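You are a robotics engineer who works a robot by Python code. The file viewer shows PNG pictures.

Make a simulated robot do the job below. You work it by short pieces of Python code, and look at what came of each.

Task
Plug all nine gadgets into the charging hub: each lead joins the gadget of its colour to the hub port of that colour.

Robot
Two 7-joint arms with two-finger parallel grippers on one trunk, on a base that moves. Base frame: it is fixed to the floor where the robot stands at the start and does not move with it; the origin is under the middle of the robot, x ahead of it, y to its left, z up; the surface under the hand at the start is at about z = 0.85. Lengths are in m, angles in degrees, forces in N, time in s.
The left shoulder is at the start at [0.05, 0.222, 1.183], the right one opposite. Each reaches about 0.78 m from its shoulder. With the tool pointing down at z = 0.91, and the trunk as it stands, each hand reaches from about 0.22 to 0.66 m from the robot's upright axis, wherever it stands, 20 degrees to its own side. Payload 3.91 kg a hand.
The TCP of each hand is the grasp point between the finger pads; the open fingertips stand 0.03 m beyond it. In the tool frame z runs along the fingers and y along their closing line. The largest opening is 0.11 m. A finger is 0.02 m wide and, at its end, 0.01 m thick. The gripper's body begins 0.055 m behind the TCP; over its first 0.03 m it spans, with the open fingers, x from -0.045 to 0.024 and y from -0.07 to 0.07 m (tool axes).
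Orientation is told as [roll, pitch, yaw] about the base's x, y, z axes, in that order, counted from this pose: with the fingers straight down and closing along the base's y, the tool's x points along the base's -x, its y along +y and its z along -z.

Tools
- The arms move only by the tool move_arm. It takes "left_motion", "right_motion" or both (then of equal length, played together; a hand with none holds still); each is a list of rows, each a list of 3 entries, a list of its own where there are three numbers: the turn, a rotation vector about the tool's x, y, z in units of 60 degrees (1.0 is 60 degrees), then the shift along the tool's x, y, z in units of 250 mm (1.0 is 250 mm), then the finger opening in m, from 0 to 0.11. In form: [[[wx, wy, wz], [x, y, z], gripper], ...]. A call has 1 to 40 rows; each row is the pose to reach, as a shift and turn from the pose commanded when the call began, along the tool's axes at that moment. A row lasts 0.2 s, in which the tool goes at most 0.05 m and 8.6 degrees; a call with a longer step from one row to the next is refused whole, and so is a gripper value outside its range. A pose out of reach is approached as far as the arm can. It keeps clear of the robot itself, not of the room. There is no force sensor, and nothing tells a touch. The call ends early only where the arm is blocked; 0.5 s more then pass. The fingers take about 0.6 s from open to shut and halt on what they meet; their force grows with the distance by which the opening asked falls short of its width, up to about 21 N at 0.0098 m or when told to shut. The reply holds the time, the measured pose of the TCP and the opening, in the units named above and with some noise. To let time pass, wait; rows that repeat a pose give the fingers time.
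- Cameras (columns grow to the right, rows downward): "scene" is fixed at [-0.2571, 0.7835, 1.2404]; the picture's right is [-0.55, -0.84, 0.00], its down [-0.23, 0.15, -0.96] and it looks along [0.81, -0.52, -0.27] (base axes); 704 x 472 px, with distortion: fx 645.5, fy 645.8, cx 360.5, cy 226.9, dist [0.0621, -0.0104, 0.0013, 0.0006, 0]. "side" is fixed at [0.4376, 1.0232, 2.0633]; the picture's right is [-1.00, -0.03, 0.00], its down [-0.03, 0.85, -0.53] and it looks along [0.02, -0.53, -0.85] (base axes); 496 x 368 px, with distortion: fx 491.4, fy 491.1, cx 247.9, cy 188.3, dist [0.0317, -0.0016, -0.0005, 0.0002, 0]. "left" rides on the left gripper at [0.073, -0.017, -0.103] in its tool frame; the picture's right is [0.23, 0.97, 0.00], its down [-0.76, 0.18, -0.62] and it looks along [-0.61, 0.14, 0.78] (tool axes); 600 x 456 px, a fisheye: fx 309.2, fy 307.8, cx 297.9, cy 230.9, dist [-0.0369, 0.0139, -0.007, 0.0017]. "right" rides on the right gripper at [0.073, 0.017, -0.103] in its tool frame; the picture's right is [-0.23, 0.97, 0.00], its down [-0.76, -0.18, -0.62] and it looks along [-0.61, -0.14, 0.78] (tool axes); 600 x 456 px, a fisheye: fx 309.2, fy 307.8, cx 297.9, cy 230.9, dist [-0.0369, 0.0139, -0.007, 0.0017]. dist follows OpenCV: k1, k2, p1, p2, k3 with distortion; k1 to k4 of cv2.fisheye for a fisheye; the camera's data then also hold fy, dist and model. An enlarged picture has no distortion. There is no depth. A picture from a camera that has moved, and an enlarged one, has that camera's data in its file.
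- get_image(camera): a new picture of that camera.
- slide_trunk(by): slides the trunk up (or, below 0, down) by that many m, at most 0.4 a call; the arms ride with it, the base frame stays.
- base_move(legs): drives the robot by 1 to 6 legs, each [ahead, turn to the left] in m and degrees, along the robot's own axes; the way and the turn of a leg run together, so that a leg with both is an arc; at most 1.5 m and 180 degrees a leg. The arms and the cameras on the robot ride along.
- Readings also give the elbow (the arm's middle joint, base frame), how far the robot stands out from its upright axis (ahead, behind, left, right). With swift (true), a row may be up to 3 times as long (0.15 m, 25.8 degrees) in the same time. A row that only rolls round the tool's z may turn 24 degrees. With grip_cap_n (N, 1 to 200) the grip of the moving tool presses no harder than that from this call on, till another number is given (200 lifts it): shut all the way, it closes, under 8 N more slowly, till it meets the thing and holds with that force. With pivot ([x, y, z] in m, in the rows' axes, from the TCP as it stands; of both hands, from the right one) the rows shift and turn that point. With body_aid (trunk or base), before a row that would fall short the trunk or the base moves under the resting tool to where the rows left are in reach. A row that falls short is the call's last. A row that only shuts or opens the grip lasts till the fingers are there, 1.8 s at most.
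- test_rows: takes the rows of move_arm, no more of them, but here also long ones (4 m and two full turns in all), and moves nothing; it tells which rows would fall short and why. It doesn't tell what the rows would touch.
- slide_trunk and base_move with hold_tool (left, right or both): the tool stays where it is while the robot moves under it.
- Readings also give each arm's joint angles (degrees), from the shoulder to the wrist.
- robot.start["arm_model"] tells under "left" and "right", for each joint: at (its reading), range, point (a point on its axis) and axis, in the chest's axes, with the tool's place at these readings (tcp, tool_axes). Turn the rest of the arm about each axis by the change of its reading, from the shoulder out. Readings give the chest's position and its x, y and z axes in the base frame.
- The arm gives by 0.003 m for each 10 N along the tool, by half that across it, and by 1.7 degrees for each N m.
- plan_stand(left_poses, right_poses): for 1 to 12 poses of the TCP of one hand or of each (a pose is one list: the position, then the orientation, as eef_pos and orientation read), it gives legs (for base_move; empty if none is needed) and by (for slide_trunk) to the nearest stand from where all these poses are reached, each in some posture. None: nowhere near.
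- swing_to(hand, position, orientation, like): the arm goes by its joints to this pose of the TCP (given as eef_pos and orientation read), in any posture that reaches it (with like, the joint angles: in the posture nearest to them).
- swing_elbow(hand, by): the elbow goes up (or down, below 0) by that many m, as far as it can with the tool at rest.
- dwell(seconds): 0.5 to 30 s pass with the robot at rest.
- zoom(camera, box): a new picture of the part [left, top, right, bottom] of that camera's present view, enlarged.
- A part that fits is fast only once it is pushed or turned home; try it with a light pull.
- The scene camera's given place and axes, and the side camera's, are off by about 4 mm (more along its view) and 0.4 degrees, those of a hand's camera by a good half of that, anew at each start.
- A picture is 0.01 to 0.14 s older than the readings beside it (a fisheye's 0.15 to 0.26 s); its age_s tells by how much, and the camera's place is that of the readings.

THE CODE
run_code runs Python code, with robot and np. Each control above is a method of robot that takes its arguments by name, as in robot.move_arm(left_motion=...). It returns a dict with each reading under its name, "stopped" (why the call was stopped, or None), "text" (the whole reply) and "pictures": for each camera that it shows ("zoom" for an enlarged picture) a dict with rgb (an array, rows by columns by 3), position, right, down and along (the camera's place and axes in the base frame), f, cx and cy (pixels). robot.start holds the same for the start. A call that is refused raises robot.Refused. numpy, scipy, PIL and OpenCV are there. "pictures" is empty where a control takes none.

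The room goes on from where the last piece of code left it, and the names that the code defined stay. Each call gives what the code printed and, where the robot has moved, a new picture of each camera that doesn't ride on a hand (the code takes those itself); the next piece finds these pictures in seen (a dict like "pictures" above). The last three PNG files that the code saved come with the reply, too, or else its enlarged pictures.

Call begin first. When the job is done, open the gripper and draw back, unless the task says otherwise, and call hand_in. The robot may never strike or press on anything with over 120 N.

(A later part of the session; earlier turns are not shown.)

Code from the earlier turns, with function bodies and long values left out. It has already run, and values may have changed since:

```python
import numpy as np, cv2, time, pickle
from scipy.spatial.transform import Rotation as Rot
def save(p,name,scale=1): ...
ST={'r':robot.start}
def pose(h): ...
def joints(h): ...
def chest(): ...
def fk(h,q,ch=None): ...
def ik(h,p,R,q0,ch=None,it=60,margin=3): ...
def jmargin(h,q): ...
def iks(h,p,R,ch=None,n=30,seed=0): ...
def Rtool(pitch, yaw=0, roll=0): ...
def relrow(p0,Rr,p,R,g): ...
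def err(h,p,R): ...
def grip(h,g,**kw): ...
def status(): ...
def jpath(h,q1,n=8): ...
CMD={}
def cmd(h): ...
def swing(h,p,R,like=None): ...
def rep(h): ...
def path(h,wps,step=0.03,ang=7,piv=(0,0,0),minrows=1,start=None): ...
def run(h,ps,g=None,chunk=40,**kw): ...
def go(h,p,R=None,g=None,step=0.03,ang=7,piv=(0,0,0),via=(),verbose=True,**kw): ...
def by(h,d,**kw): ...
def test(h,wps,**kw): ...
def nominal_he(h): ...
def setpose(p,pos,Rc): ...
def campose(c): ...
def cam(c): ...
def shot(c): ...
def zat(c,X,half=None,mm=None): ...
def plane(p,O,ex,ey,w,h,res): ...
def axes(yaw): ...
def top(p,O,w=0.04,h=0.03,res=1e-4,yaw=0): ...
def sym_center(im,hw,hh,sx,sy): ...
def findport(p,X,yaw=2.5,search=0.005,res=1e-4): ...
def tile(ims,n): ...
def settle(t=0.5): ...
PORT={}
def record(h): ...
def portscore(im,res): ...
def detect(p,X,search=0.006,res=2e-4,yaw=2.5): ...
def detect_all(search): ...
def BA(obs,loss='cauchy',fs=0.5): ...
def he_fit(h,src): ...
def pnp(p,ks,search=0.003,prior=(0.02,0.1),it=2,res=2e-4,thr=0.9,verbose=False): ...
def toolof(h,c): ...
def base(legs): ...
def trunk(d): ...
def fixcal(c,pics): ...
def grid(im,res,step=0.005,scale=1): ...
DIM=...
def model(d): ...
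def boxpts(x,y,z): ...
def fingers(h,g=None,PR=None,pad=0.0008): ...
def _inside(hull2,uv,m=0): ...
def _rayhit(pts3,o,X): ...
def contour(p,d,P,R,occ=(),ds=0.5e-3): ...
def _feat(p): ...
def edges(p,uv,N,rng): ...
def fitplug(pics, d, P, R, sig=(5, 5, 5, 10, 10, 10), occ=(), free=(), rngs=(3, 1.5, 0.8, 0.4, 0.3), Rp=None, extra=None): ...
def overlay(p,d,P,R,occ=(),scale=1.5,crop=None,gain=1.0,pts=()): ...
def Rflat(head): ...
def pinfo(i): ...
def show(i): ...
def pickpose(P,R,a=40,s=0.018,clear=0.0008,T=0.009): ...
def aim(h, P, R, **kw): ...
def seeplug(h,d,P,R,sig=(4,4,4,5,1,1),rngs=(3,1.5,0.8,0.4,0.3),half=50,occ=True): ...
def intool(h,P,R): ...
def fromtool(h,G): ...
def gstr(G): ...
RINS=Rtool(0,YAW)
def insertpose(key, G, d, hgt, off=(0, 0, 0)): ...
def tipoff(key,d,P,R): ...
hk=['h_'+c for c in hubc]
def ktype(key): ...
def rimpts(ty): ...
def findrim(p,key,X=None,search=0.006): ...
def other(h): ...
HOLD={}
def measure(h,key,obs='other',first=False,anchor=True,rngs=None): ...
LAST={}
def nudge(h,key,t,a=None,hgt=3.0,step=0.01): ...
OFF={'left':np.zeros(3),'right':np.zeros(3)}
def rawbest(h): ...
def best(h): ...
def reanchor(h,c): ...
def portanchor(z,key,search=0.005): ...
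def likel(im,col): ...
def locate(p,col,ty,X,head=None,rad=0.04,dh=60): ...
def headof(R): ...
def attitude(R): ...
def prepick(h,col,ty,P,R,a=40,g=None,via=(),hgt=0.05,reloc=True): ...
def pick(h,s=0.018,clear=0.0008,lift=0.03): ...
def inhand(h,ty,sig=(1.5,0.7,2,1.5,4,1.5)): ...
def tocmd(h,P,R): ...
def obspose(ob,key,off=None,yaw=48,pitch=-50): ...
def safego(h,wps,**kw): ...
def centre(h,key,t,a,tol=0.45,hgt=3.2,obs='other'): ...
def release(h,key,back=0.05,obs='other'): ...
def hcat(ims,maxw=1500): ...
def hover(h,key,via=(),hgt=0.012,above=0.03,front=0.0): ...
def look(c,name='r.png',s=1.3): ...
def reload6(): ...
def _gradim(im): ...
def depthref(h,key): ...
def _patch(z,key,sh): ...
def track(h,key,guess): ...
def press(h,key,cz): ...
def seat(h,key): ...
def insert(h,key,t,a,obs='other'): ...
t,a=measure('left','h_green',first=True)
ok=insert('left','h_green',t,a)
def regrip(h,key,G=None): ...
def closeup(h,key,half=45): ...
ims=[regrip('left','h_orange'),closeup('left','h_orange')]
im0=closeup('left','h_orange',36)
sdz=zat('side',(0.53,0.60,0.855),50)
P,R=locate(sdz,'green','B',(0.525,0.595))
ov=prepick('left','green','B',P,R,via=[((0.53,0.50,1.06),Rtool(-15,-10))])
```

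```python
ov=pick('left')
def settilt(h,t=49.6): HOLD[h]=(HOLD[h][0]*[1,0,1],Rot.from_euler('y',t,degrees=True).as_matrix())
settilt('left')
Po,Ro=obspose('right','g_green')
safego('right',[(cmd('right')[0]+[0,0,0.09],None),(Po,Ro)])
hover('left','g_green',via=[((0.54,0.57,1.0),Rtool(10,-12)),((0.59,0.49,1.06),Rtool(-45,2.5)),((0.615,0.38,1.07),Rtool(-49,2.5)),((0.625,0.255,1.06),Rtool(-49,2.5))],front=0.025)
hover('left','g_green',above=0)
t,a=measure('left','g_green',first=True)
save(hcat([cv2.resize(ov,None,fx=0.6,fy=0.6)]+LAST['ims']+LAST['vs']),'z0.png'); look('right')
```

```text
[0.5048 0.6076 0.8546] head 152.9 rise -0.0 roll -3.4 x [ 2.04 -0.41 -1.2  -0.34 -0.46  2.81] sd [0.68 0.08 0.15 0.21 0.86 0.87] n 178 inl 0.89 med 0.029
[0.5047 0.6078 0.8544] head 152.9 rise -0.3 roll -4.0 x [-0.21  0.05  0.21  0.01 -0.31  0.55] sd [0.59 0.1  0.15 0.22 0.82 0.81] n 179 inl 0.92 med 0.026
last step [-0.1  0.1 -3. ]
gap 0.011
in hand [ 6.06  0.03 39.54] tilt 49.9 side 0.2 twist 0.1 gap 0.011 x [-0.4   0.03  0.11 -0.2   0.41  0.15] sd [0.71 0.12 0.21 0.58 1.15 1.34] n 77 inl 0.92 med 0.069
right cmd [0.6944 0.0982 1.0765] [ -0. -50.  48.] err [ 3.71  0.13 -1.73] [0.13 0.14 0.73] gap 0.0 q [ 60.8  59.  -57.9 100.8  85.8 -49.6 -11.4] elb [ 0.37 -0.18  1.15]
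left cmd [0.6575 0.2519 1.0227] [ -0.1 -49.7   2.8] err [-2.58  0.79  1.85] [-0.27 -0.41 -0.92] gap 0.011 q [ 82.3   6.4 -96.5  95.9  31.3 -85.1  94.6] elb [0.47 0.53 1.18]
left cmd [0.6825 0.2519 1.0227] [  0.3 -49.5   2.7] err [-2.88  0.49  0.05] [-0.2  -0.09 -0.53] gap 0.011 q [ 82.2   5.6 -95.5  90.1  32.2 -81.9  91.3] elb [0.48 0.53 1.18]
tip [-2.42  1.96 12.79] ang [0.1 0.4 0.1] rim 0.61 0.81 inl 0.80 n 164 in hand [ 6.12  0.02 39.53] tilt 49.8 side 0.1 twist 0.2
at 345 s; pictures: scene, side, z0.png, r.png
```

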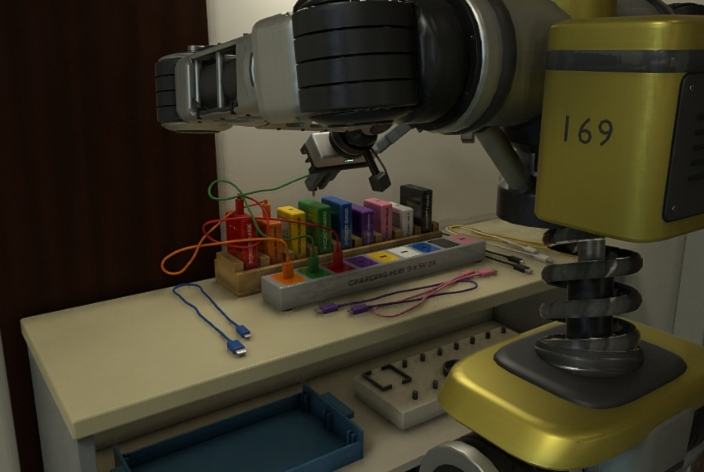

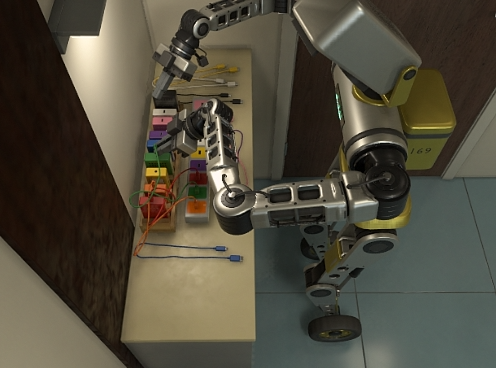

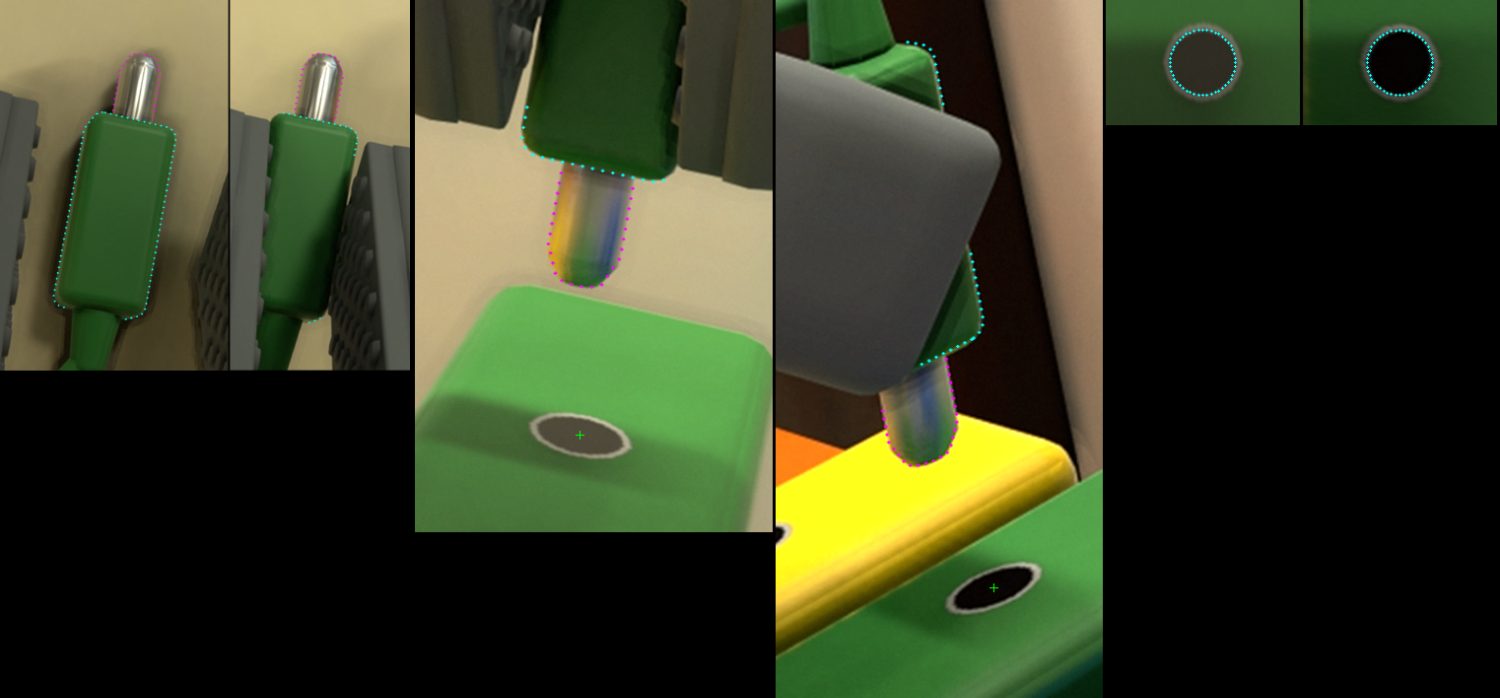

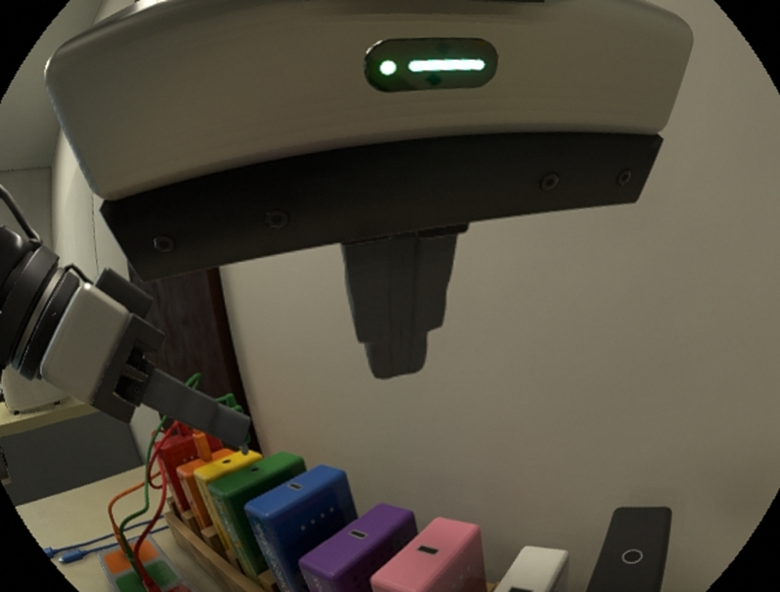

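```python
ok=insert('left','g_green',t,a); print(ok)
if ok: save(release('left','g_green'),'z2.png',0.7)
```

```text
tip [ 0.96 -0.89  4.07] ang [ 0.3 -0.3  0. ] rim 0.42 0.77 inl 0.89 n 157 in hand [ 6.11  0.03 39.53] tilt 49.8 side 0.2 twist 0.4
tip [ 0.12 -0.31  1.95] ang [ 0.3 -0.2 -0.1] rim 0.35 0.64 inl 0.87 n 159 in hand [ 6.13  0.04 39.53] tilt 49.8 side 0.1 twist 0.3
   cz -3.5 tip -2.65 shoulder 6.65 lag 0.8 (read -0.2) dy -0.0 ncc 0.77 slip -0.04
   cz -7.5 tip -4.50 shoulder 4.80 lag 3.0 (read 2.5) dy 0.6 ncc 0.73 slip -0.04
   cz -11.5 tip -6.00 shoulder 3.30 lag 5.5 (read 4.8) dy 0.2 ncc 0.65 slip -0.03
   cz -13.8 tip -8.80 shoulder 0.50 lag 5.0 (read 2.9) dy 0.8 ncc 0.49 slip -0.03
   cz -15.6 tip -9.85 shoulder -0.55 lag 5.8 (read 4.1) dy -0.0 ncc 0.35 slip 0.14
   cz -16.9 tip -10.00 shoulder -0.70 lag 6.9 (read 5.3) dy -0.0 ncc 0.33 slip 0.19
True
at 358 s; pictures: scene, side, z0.png, z1.png, z2.png
```

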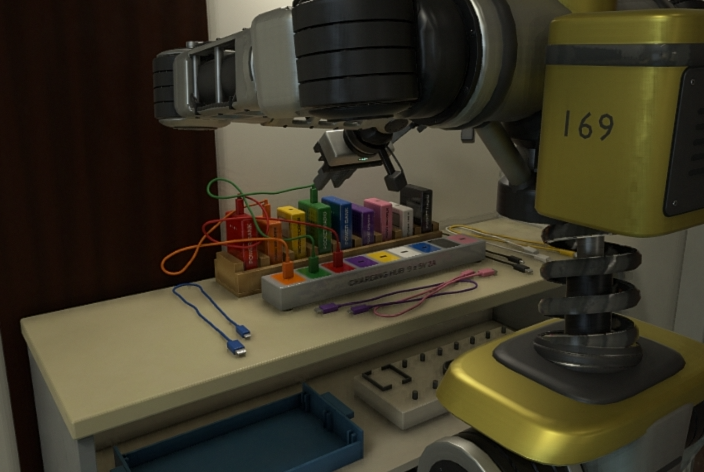

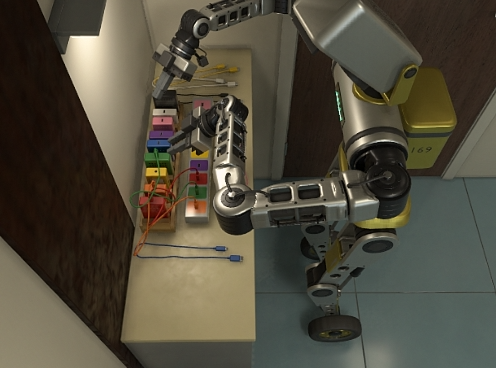

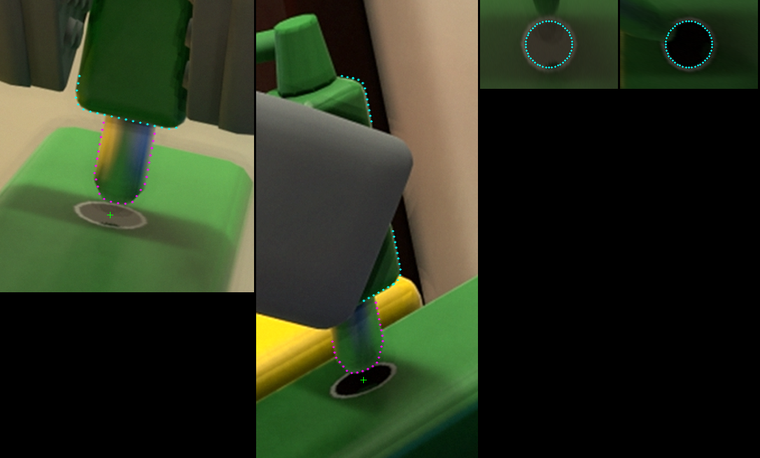

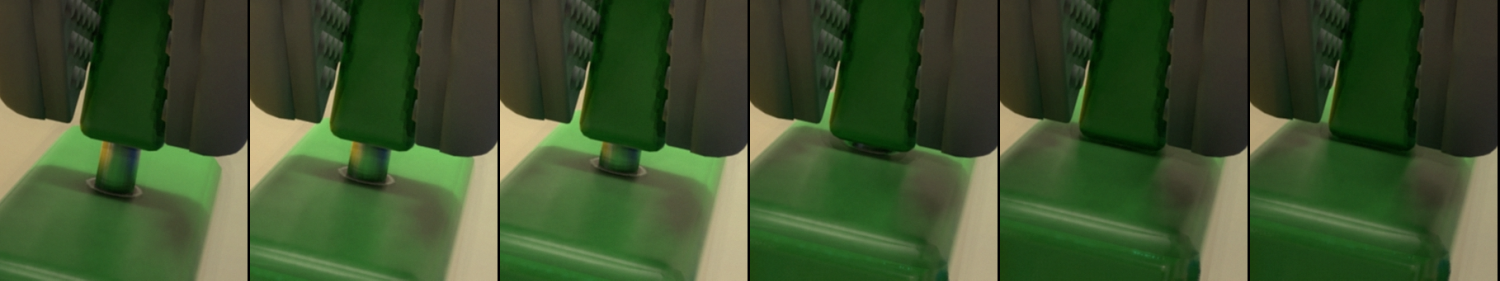

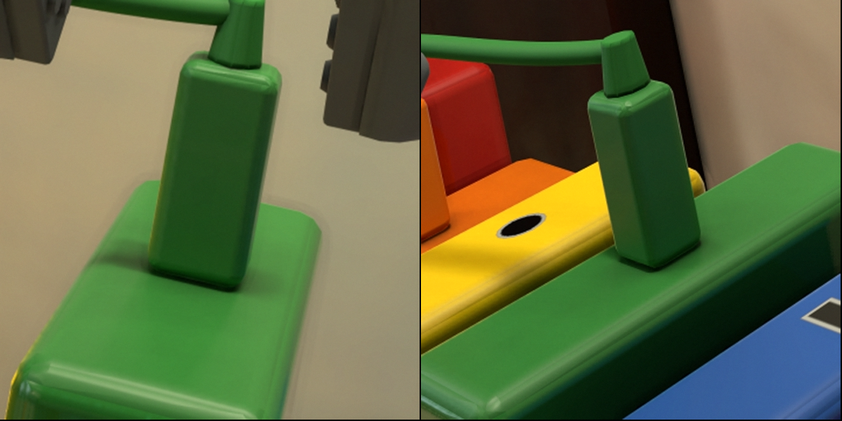

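```python
by('left',(-0.05,0.0,0.04),verbose=False)
safego('left',[((0.56,0.36,1.09),Rtool(-40,-20))])
safego('right',[((0.60,0.06,1.10),Rtool(-20,15))],g=0.11)
safego('right',[((0.57,-0.03,1.05),Rtool(10,2.5))])
safego('right',[((0.57,-0.10,1.0),Rtool(20,2.5))]); settle()
p=shot('right'); save(p['rgb'][::-1,::-1],'r.png',1.3); print(ST['r']['stands out'])
```

```text
left cmd [0.56 0.36 1.09] [  0. -40. -20.] err [-5.5  1.4  0.9] [-0.14 -0.38 -0.5 ] gap 0.0237 q [ 89.   39.8 -86.4 131.5  53.5 -78.1  71.1] elb [0.41 0.69 1.22]
right cmd [0.6  0.06 1.1 ] [ -0. -20.  15.] err [ 4.4 -0.2 -0.4] [ 0.12 -0.07  0.33] gap 0.1097 q [ 73.9  60.6 -61.9 117.9  76.  -90.9  41.1] elb [ 0.38 -0.18  1.2 ]
right cmd [ 0.57 -0.03  1.05] [ 0.  10.   2.5] err [ 4.1 -0.5 -3.3] [0.09 0.1  0.38] gap 0.1097 q [  71.2   62.3  -65.4   99.1   88.8 -107.2   36.1] elb [ 0.37 -0.19  1.19]
right cmd [ 0.57 -0.1   1.  ] [ 0.  20.   2.5] err [ 4.5 -2.5  0.5] [ 0.57 -0.07  0.2 ] gap 0.1097 q [  67.2   62.8  -68.2   83.2   86.9 -108.8   20.1] elb [ 0.36 -0.19  1.18]
[0.525, 0.293, 0.456, 0.541]
at 365 s; pictures: scene, side, r.png
```

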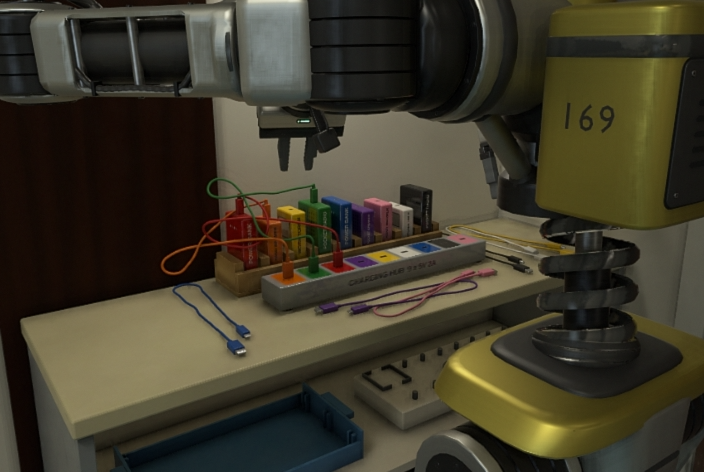

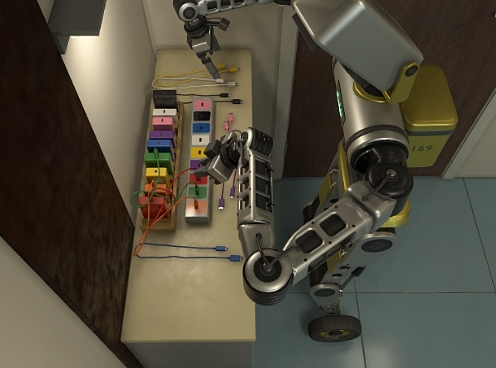

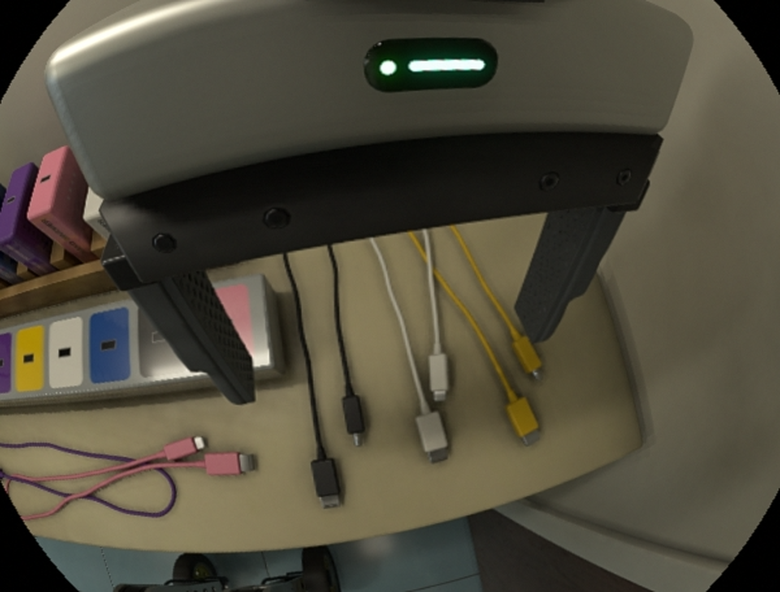

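```python
def rebase(h):
    P,R=best(h); Pf=fk(h,joints(h),chest())[0]; Pn=0.5*(pose(h)[0]+Pf); CMD[h]=(Pn,R); OFF[h]=OFF[h]+P-best(h)[0]
rebase('right'); print(OFF)
c,kk,e=pnp(shot('right'),hk[3:]+['g_pink','g_purple'],search=0.008,prior=(0.005,2.0),thr=0.85); print(kk,e); print(reanchor('right',c),OFF)
z1=zat('right',(0.52,0.10,0.853),110)
safego('right',[((0.60,-0.10,1.02),Rtool(-8,2.5))]); settle()
z2=zat('right',(0.69,-0.16,0.853),95)
save(z2['rgb'][::-1,::-1],'z2.png',1.5); save(z1['rgb'][::-1,::-1],'z1.png',1.5)
```

```text
{'left': array([-0.0042,  0.0009,  0.0023]), 'right': array([-0.0016,  0.001 , -0.0002])}
['h_white', 'h_blue', 'g_pink'] [0.0933 0.0949 0.0073]
(array([ 2.56, -0.69,  2.37]), array([-0.  , -0.  ,  0.02])) {'left': array([-0.0042,  0.0009,  0.0023]), 'right': array([0.0009, 0.0003, 0.0022])}
right cmd [ 0.6  -0.1   1.02] [ 0.  -8.   2.5] err [-0.4  3.  -1.4] [-0.03  0.7  -0.1 ] gap 0.1097 q [ 63.1  74.3 -62.9 101.2  80.1 -85.8  26. ] elb [ 0.31 -0.22  1.2 ]
at 367 s; pictures: scene, side, z2.png, z1.png
```

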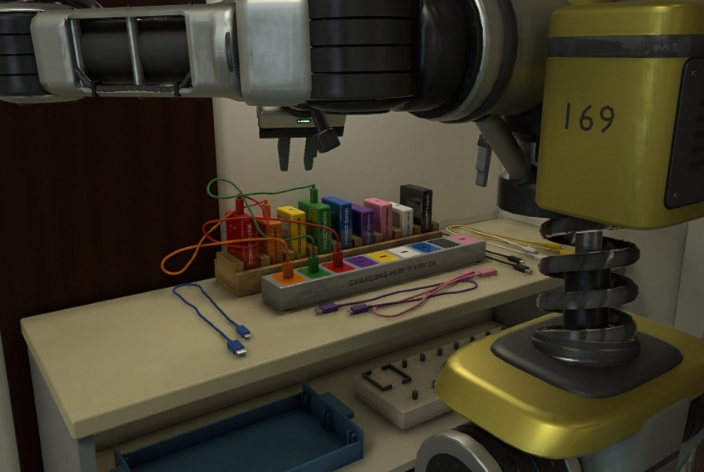

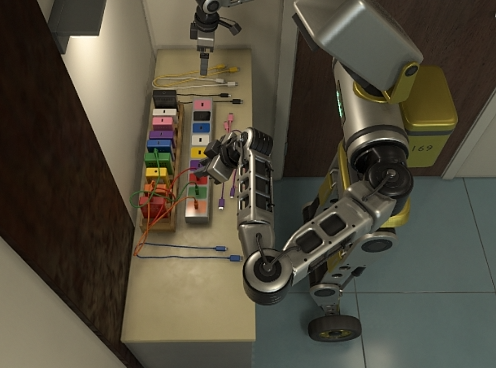

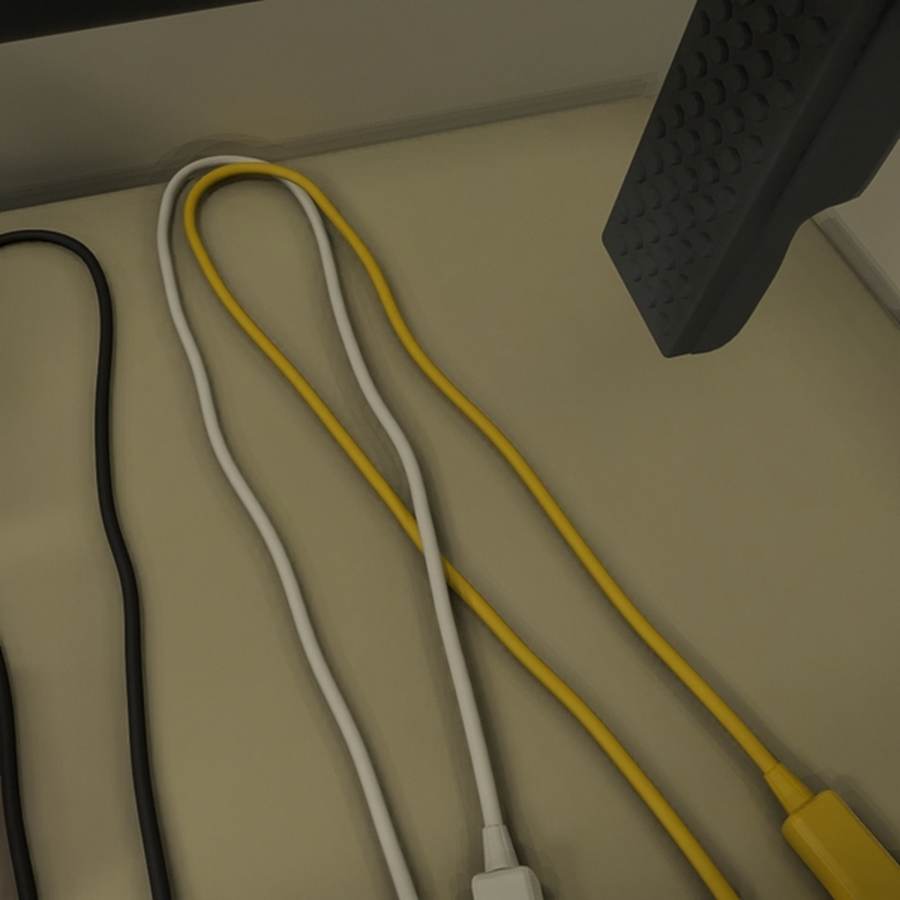

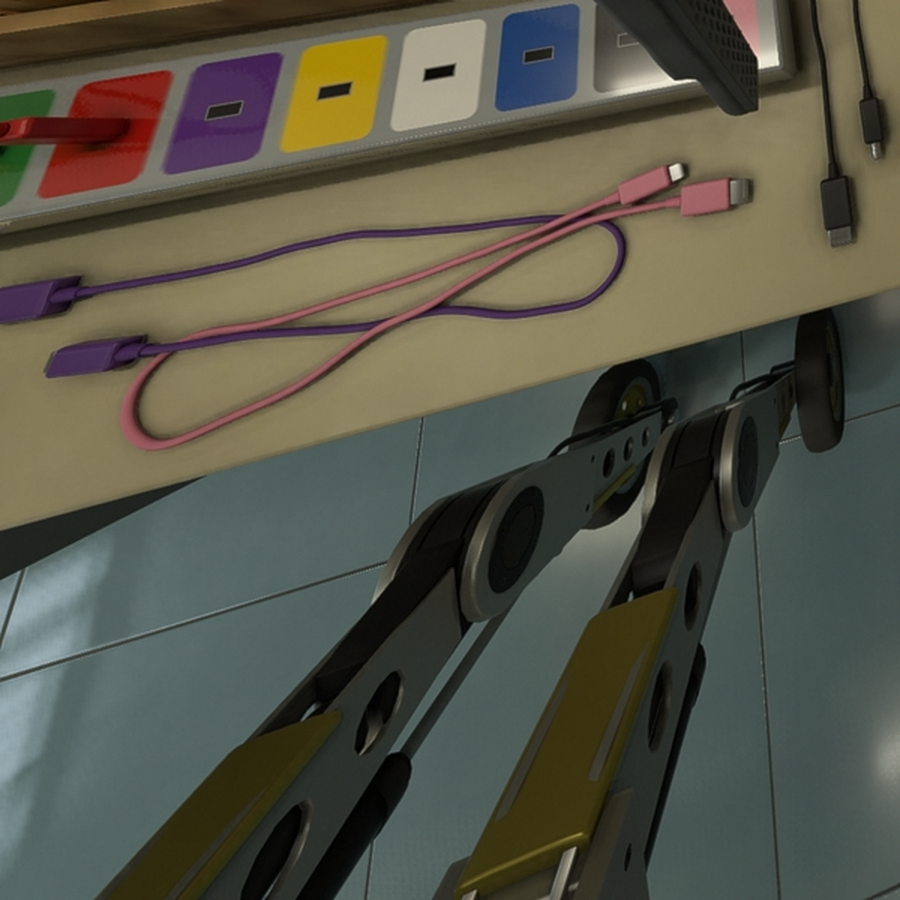

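```python
P,R=locate(p,'black','A',(0.505,-0.062),180)
ov=prepick('right','black','A',P,R,via=[((0.56,-0.07,0.99),Rtool(20,2.5))]); save(ov,'z0.png')
print(ST['r']['stands out'])
```

```text
located black A [ 0.491  -0.0572  0.854 ] head 183 score 1.04
right cmd [ 0.5194 -0.0569  0.9304] [-0.1 39.8  2.9] err [-1.95  2.12 -1.83] [-0.2   0.51 -0.29] gap 0.0403 q [  65.1   54.8  -83.9   79.3   95.7 -109.9   26.7] elb [ 0.39 -0.16  1.16]
located black A [ 0.4945 -0.0582  0.854 ] head -177.00000000000003 score 1.07
[ 0.4942 -0.0572  0.8509] head -179.1 rise -0.4 roll -0.9 x [-3.07  1.04  0.25 -2.11 -0.35  0.94] sd [0.62 0.07 0.11 0.2  1.11 1.13] n 203 inl 0.92 med 0.045
[0.534, 0.293, 0.456, 0.515]
at 370 s; pictures: scene, side, z0.png
```

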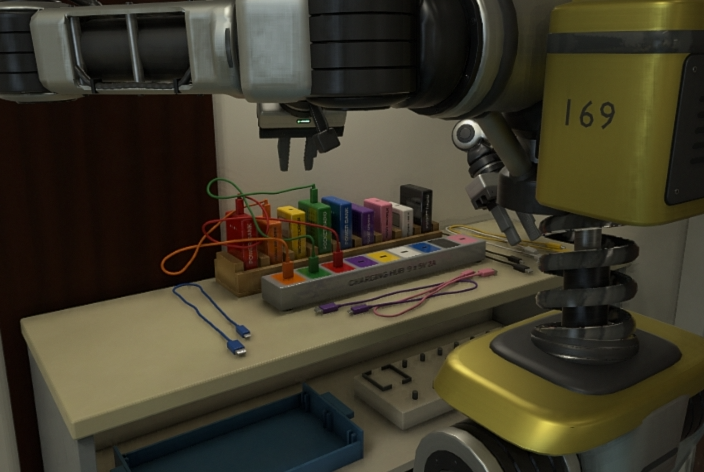

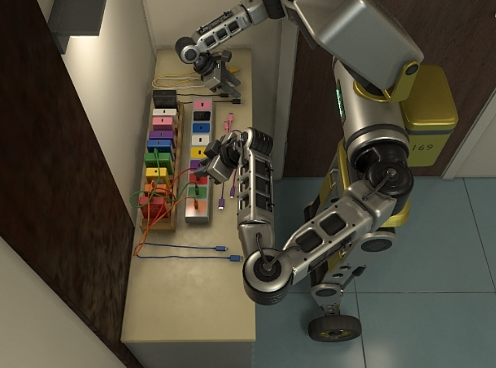

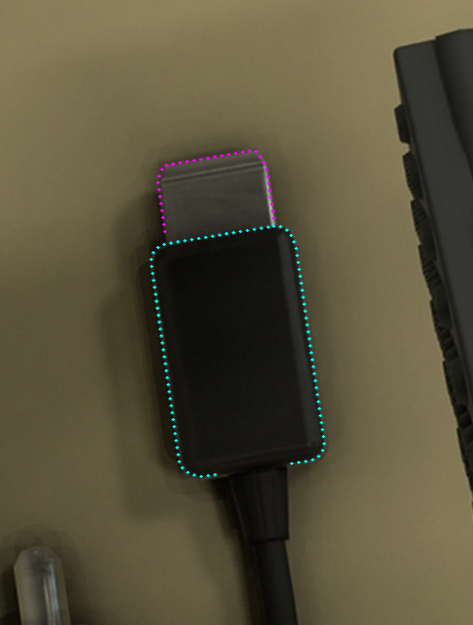

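```python
ov=pick('right'); save(ov,'z1.png',0.7)
Po,Ro=obspose('left','h_black',off=(-0.085,0.25,0.12)); print(Po)
safego('left',[((Po[0],Po[1],1.08),Ro),(Po,Ro)],g=0.0)
hover('right','h_black',via=[((0.52,-0.05,0.99),Rtool(15,2.5)),((0.57,0.0,1.02),Rtool(-48,2.5))])
t,a=measure('right','h_black',first=True)
save(hcat(LAST['ims']+LAST['vs']),'z0.png'); look('left')
```

```text
[ 0.4944 -0.0568  0.8526] head -178.9 rise -0.0 roll -2.7 x [ 1.71  0.33 -0.21  0.23  0.32  1.72] sd [0.45 0.05 0.13 0.16 0.7  0.82] n 208 inl 0.95 med 0.031
[ 0.4948 -0.0569  0.8534] head -178.6 rise -0.3 roll -0.8 x [ 0.78 -0.12 -0.42  0.31 -0.22 -1.87] sd [0.34 0.05 0.09 0.19 0.67 0.94] n 208 inl 0.91 med 0.040
last step [ 1.   0.8 -2. ]
gap 0.0151
in hand [ 5.82 -0.26 38.94] tilt 49.8 side -0.5 twist 0.7 gap 0.0151 x [-0.41 -0.26  0.14  0.5   0.07  0.74] sd [0.58 0.1  0.18 0.45 0.96 1.22] n 97 inl 0.88 med 0.012
[0.6179 0.2071 1.0007]
left cmd [0.6179 0.2071 1.0007] [  0. -50. -48.] err [-2.04  0.75  1.63] [ 0.05 -0.21 -0.17] gap 0.0 q [ 74.5  19.1 -93.9 101.7  38.2 -45.1  48.8] elb [0.45 0.6  1.16]
right cmd [0.5815 0.0379 0.9385] [  0.3 -49.9   2.7] err [-1.56  2.56 -2.7 ] [-0.3   0.47 -0.24] gap 0.015 q [ 49.   70.1 -86.2 128.6   3.5 -59.   87.2] elb [ 0.31 -0.21  1.16]
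tip [-3.03  2.24  7.66] ang [-0.6  0.1  1. ] rim 0.88 0.62 inl 0.82 n 208 in hand [ 5.84 -0.14 38.96] tilt 50.0 side -0.7 twist -0.6
at 383 s; pictures: scene, side, z1.png, z0.png, r.png
```

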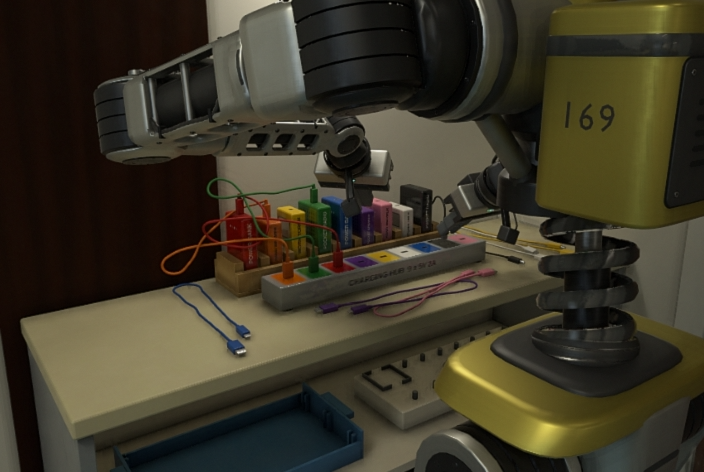

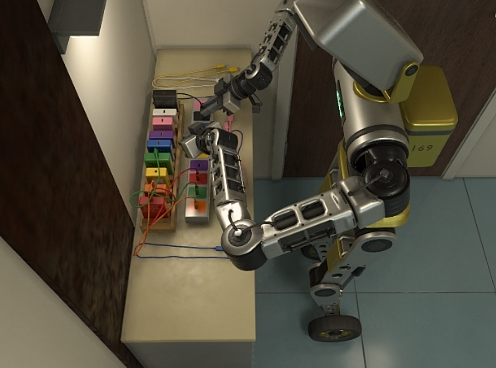

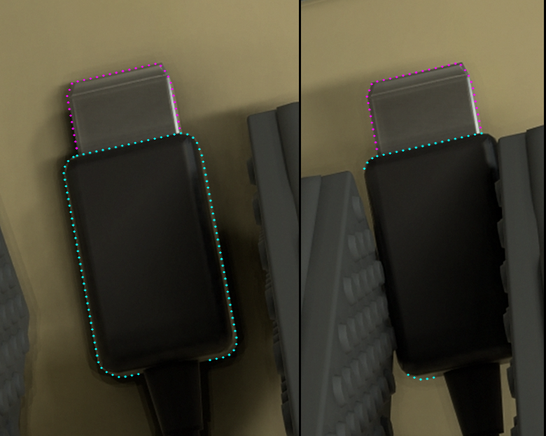

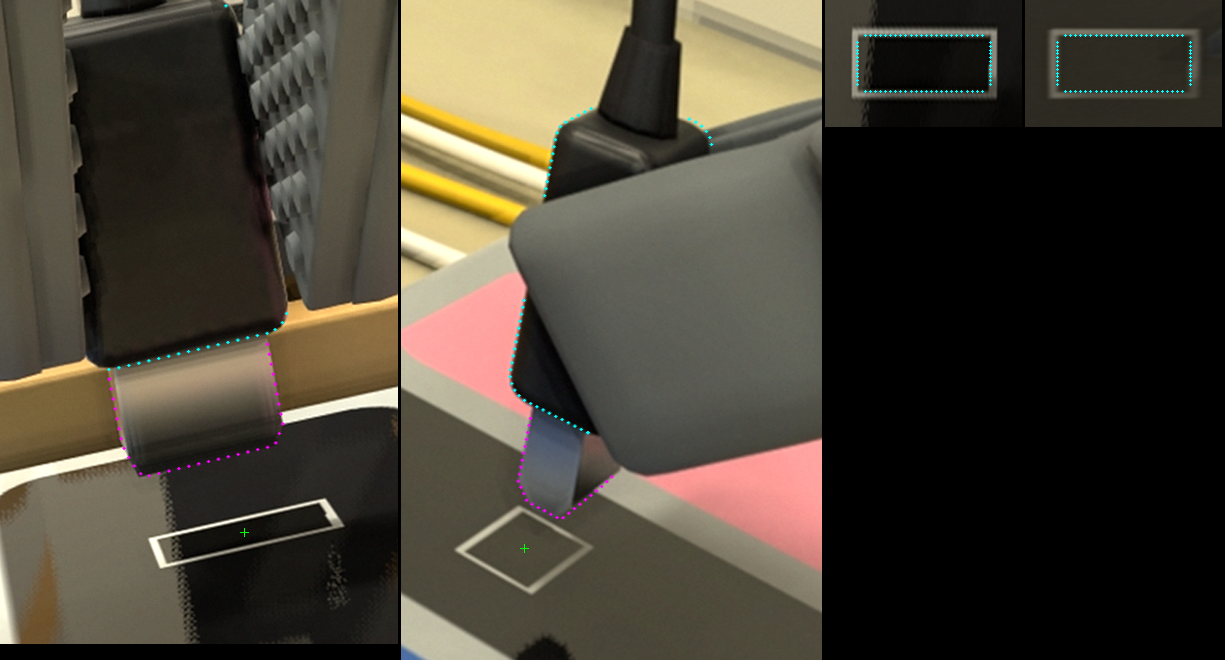

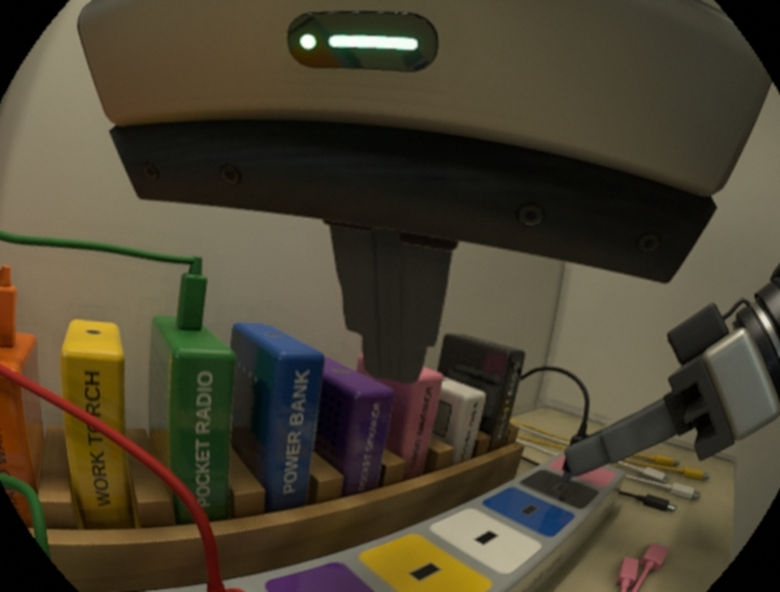

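```python
ok=insert('right','h_black',t,a); print(ok)
if ok: save(release('right','h_black'),'z2.png',0.7)
rep('right')
```

```text
tip [0.17 0.19 3.35] ang [-0.2  0.2  0.5] rim 0.84 0.46 inl 0.79 n 178 in hand [ 5.8  -0.13 38.96] tilt 50.0 side -1.0 twist -1.1
   cz -3.5 tip -2.60 shoulder 6.40 lag 0.9 (read 2.2) dy 0.2 ncc 0.75 slip -0.05
   cz -7.5 tip -5.00 shoulder 4.00 lag 2.5 (read 3.1) dy -0.0 ncc 0.65 slip -0.13
   cz -11.5 tip -8.35 shoulder 0.65 lag 3.2 (read 5.1) dy 0.4 ncc 0.55 slip 0.05
   cz -13.5 tip -9.50 shoulder -0.50 lag 4.0 (read 6.1) dy 0.4 ncc 0.55 slip 0.00
   cz -15.3 tip -9.70 shoulder -0.70 lag 5.6 (read 7.8) dy 0.4 ncc 0.55 slip 0.03
True
right cmd [0.5463 0.0341 0.9528] [  1.3 -50.    0.9] err [-1.29  3.1  -2.12] [-0.29  0.45 -0.06] gap 0.0278 q [ 45.7  75.  -85.2 136.6   0.8 -62.4  89.8] elb [ 0.29 -0.22  1.17]
at 393 s; pictures: scene, side, z0.png, z1.png, z2.png
```

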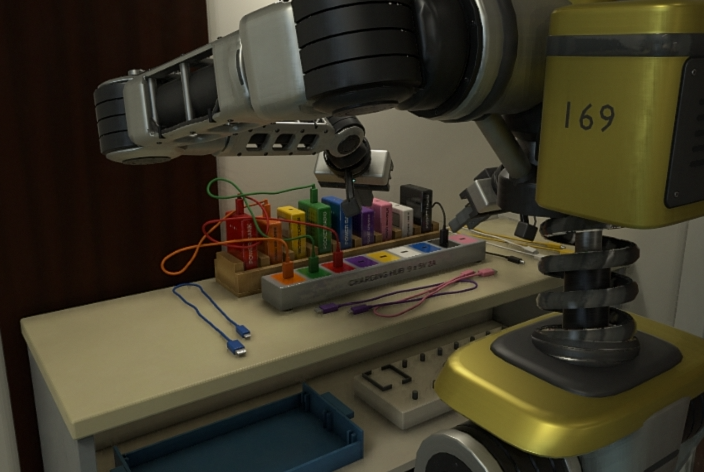

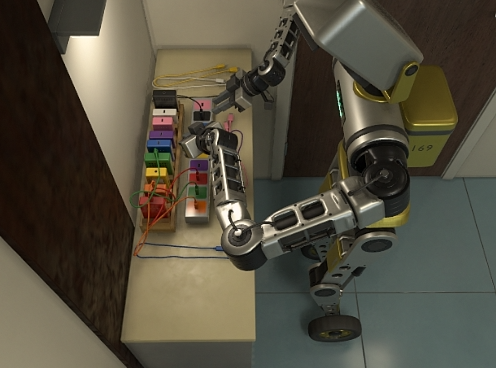

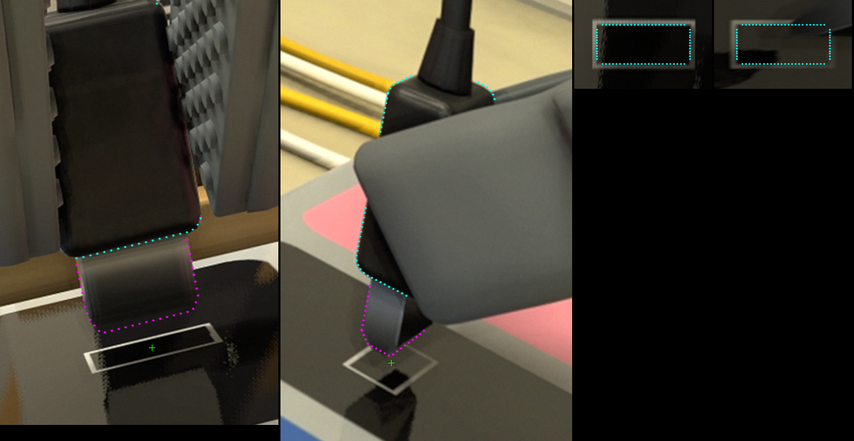

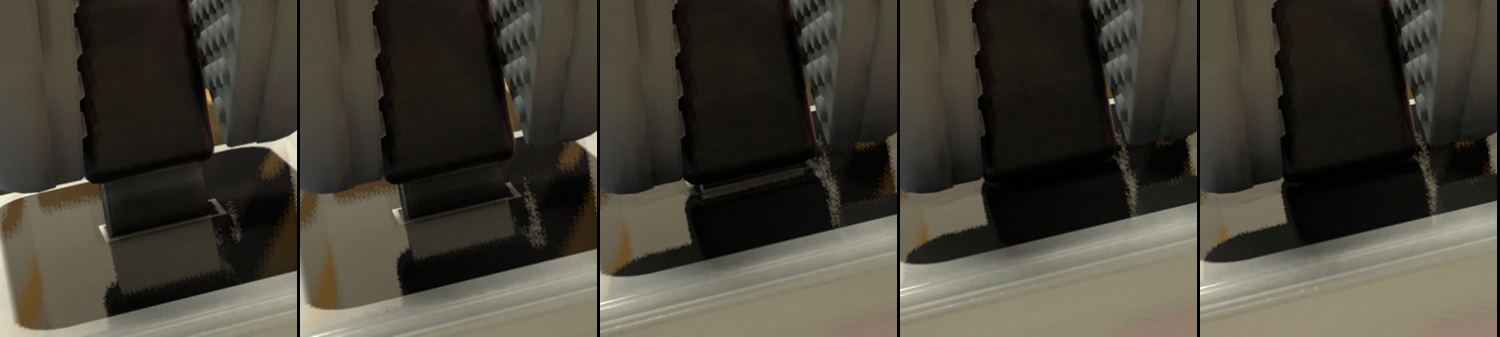

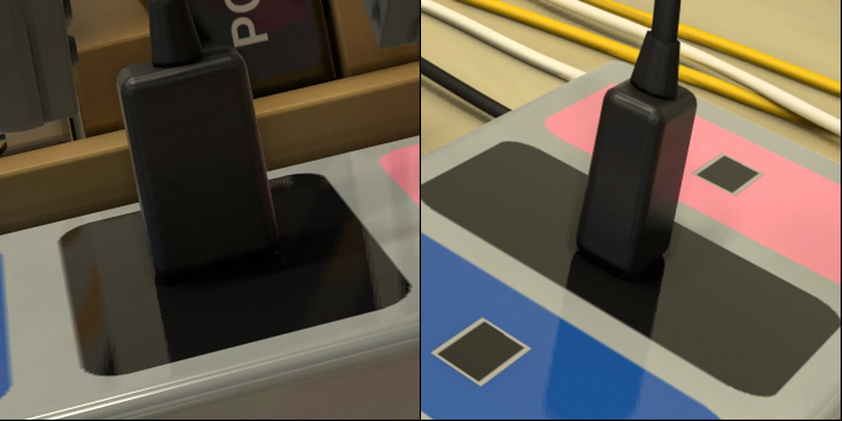

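```python
by('right',(0.0,0,0.08),verbose=False)
safego('right',[((0.55,-0.05,1.02),Rtool(0,2.5)),((0.565,-0.08,0.97),Rtool(30,2.5))],g=0.06); settle()
p=shot('right'); P,R=locate(p,'black','B',(0.55,-0.085),180)
ov=prepick('right','black','B',P,R); save(ov,'z0.png'); look('right')
```

```text
time_s: 394.2
left_eef_pos: [0.6151, 0.2082, 1.0019]
left_orientation: [0.3, -50.0, -48.5]
left_finger_gap: 0.0
left_joint angles: [74.7, 19.1, -93.8, 101.8, 38.5, -45.2, 48.8]
left_elbow: [0.4535, 0.5954, 1.1565]
right_eef_pos: [0.5481, 0.0367, 1.0177]
right_orientation: [0.8, -49.5, 1.2]
right_finger_gap: 0.0278
right_joint angles: [53.0, 79.5, -78.5, 143.8, 16.1, -66.3, 82.4]
right_elbow: [0.2831, -0.2266, 1.1955]
right hand out of reach, approached as far as the arm can: row 3 (row 3: joint 4 at its end (1 is at the shoulder); short by 0.014 m and 0.0 degrees)
right joints allow a turn about the tool's z of: [90.0, -260.0]
trunk travel left (down, up): [-0.476, 0.006]
robot x, y, heading: [0.1433, 0.2783, 3.2]
stands out: [0.494, 0.293, 0.353, 0.572]
chest position: [0.1433, 0.278, 1.2347]
chest axes: [[0.9984, 0.0564, 0.0], [-0.0564, 0.9984, 0.0001], [0.0, 0.0, 1.0]]
err [  1.81   2.6  -15.12] [-0.35  0.45 -0.13]
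Traceback (most recent call last):
  File "code72", line 1, in <module>
    by('right',(0.0,0,0.08),verbose=False)
    ~~^^^^^^^^^^^^^^^^^^^^^^^^^^^^^^^^^^^^
RuntimeError: fell short
at 394 s; pictures: scene, side
```

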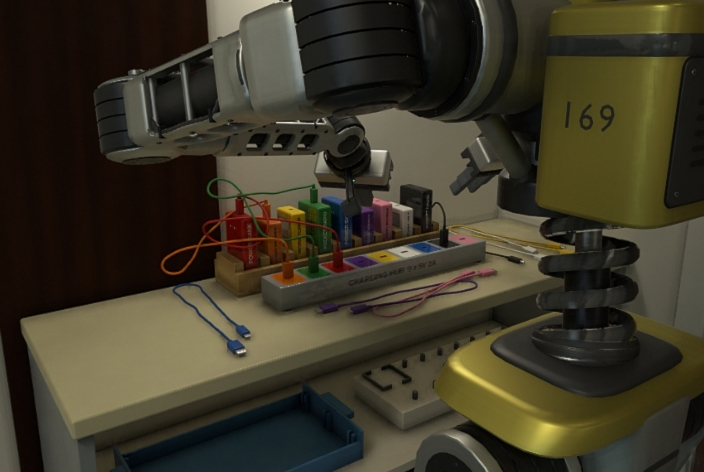

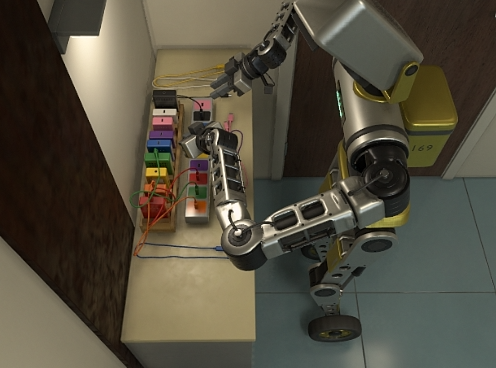

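```python
try:
    go('right',(0.565,0.02,1.02),Rtool(-35,2.5))
except RuntimeError as e: print(e)
```

```text
right cmd [0.565 0.02  1.02 ] [  0.  -35.    2.5] err [-0.7 -0.7 -1.1] [-0.18  0.39  0.39] gap 0.0278 q [ 61.2  77.8 -73.5 135.   46.6 -68.6  64.2] elb [ 0.3  -0.22  1.2 ]
at 395 s; pictures: scene, side
```

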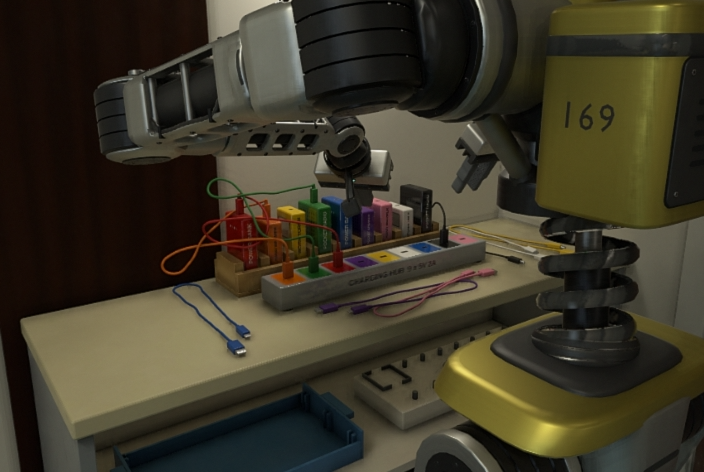

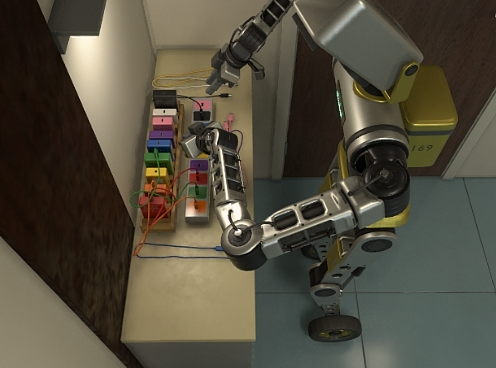

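```python
CMD['right']=(CMD['right'][0],best('right')[1])
safego('right',[((0.55,-0.05,1.02),Rtool(0,2.5)),((0.565,-0.08,0.97),Rtool(30,2.5))],g=0.06); settle()
p=shot('right'); P,R=locate(p,'black','B',(0.55,-0.085),180)
ov=prepick('right','black','B',P,R); save(ov,'z0.png'); look('right')
```

```text
right cmd [ 0.565 -0.08   0.97 ] [-0.  30.   2.5] err [-1.8 -2.  -2.4] [ 0.07  0.5  -0.55] gap 0.0599 q [  71.1   56.7  -80.8   76.1   92.5 -109.6   21.6] elb [ 0.39 -0.17  1.18]
located black B [ 0.5311 -0.0794  0.854 ] head 186 score 1.09
right cmd [ 0.5621 -0.0763  0.9315] [-0.2 40.1  6.1] err [-2.83 -1.32 -1.9 ] [ 0.22  0.58 -0.47] gap 0.0399 q [  71.5   48.4  -90.8   64.    95.  -111.    14.1] elb [ 0.42 -0.14  1.17]
located black B [ 0.5322 -0.0798  0.854 ] head -174.00000000000003 score 1.07
[ 0.5318 -0.0797  0.8515] head -174.7 rise 0.5 roll 1.2 x [-2.47  0.2   0.36 -0.71  0.5  -1.24] sd [1.17 0.12 0.22 0.25 1.37 1.06] n 177 inl 0.84 med 0.074
at 400 s; pictures: scene, side, z0.png, r.png
```

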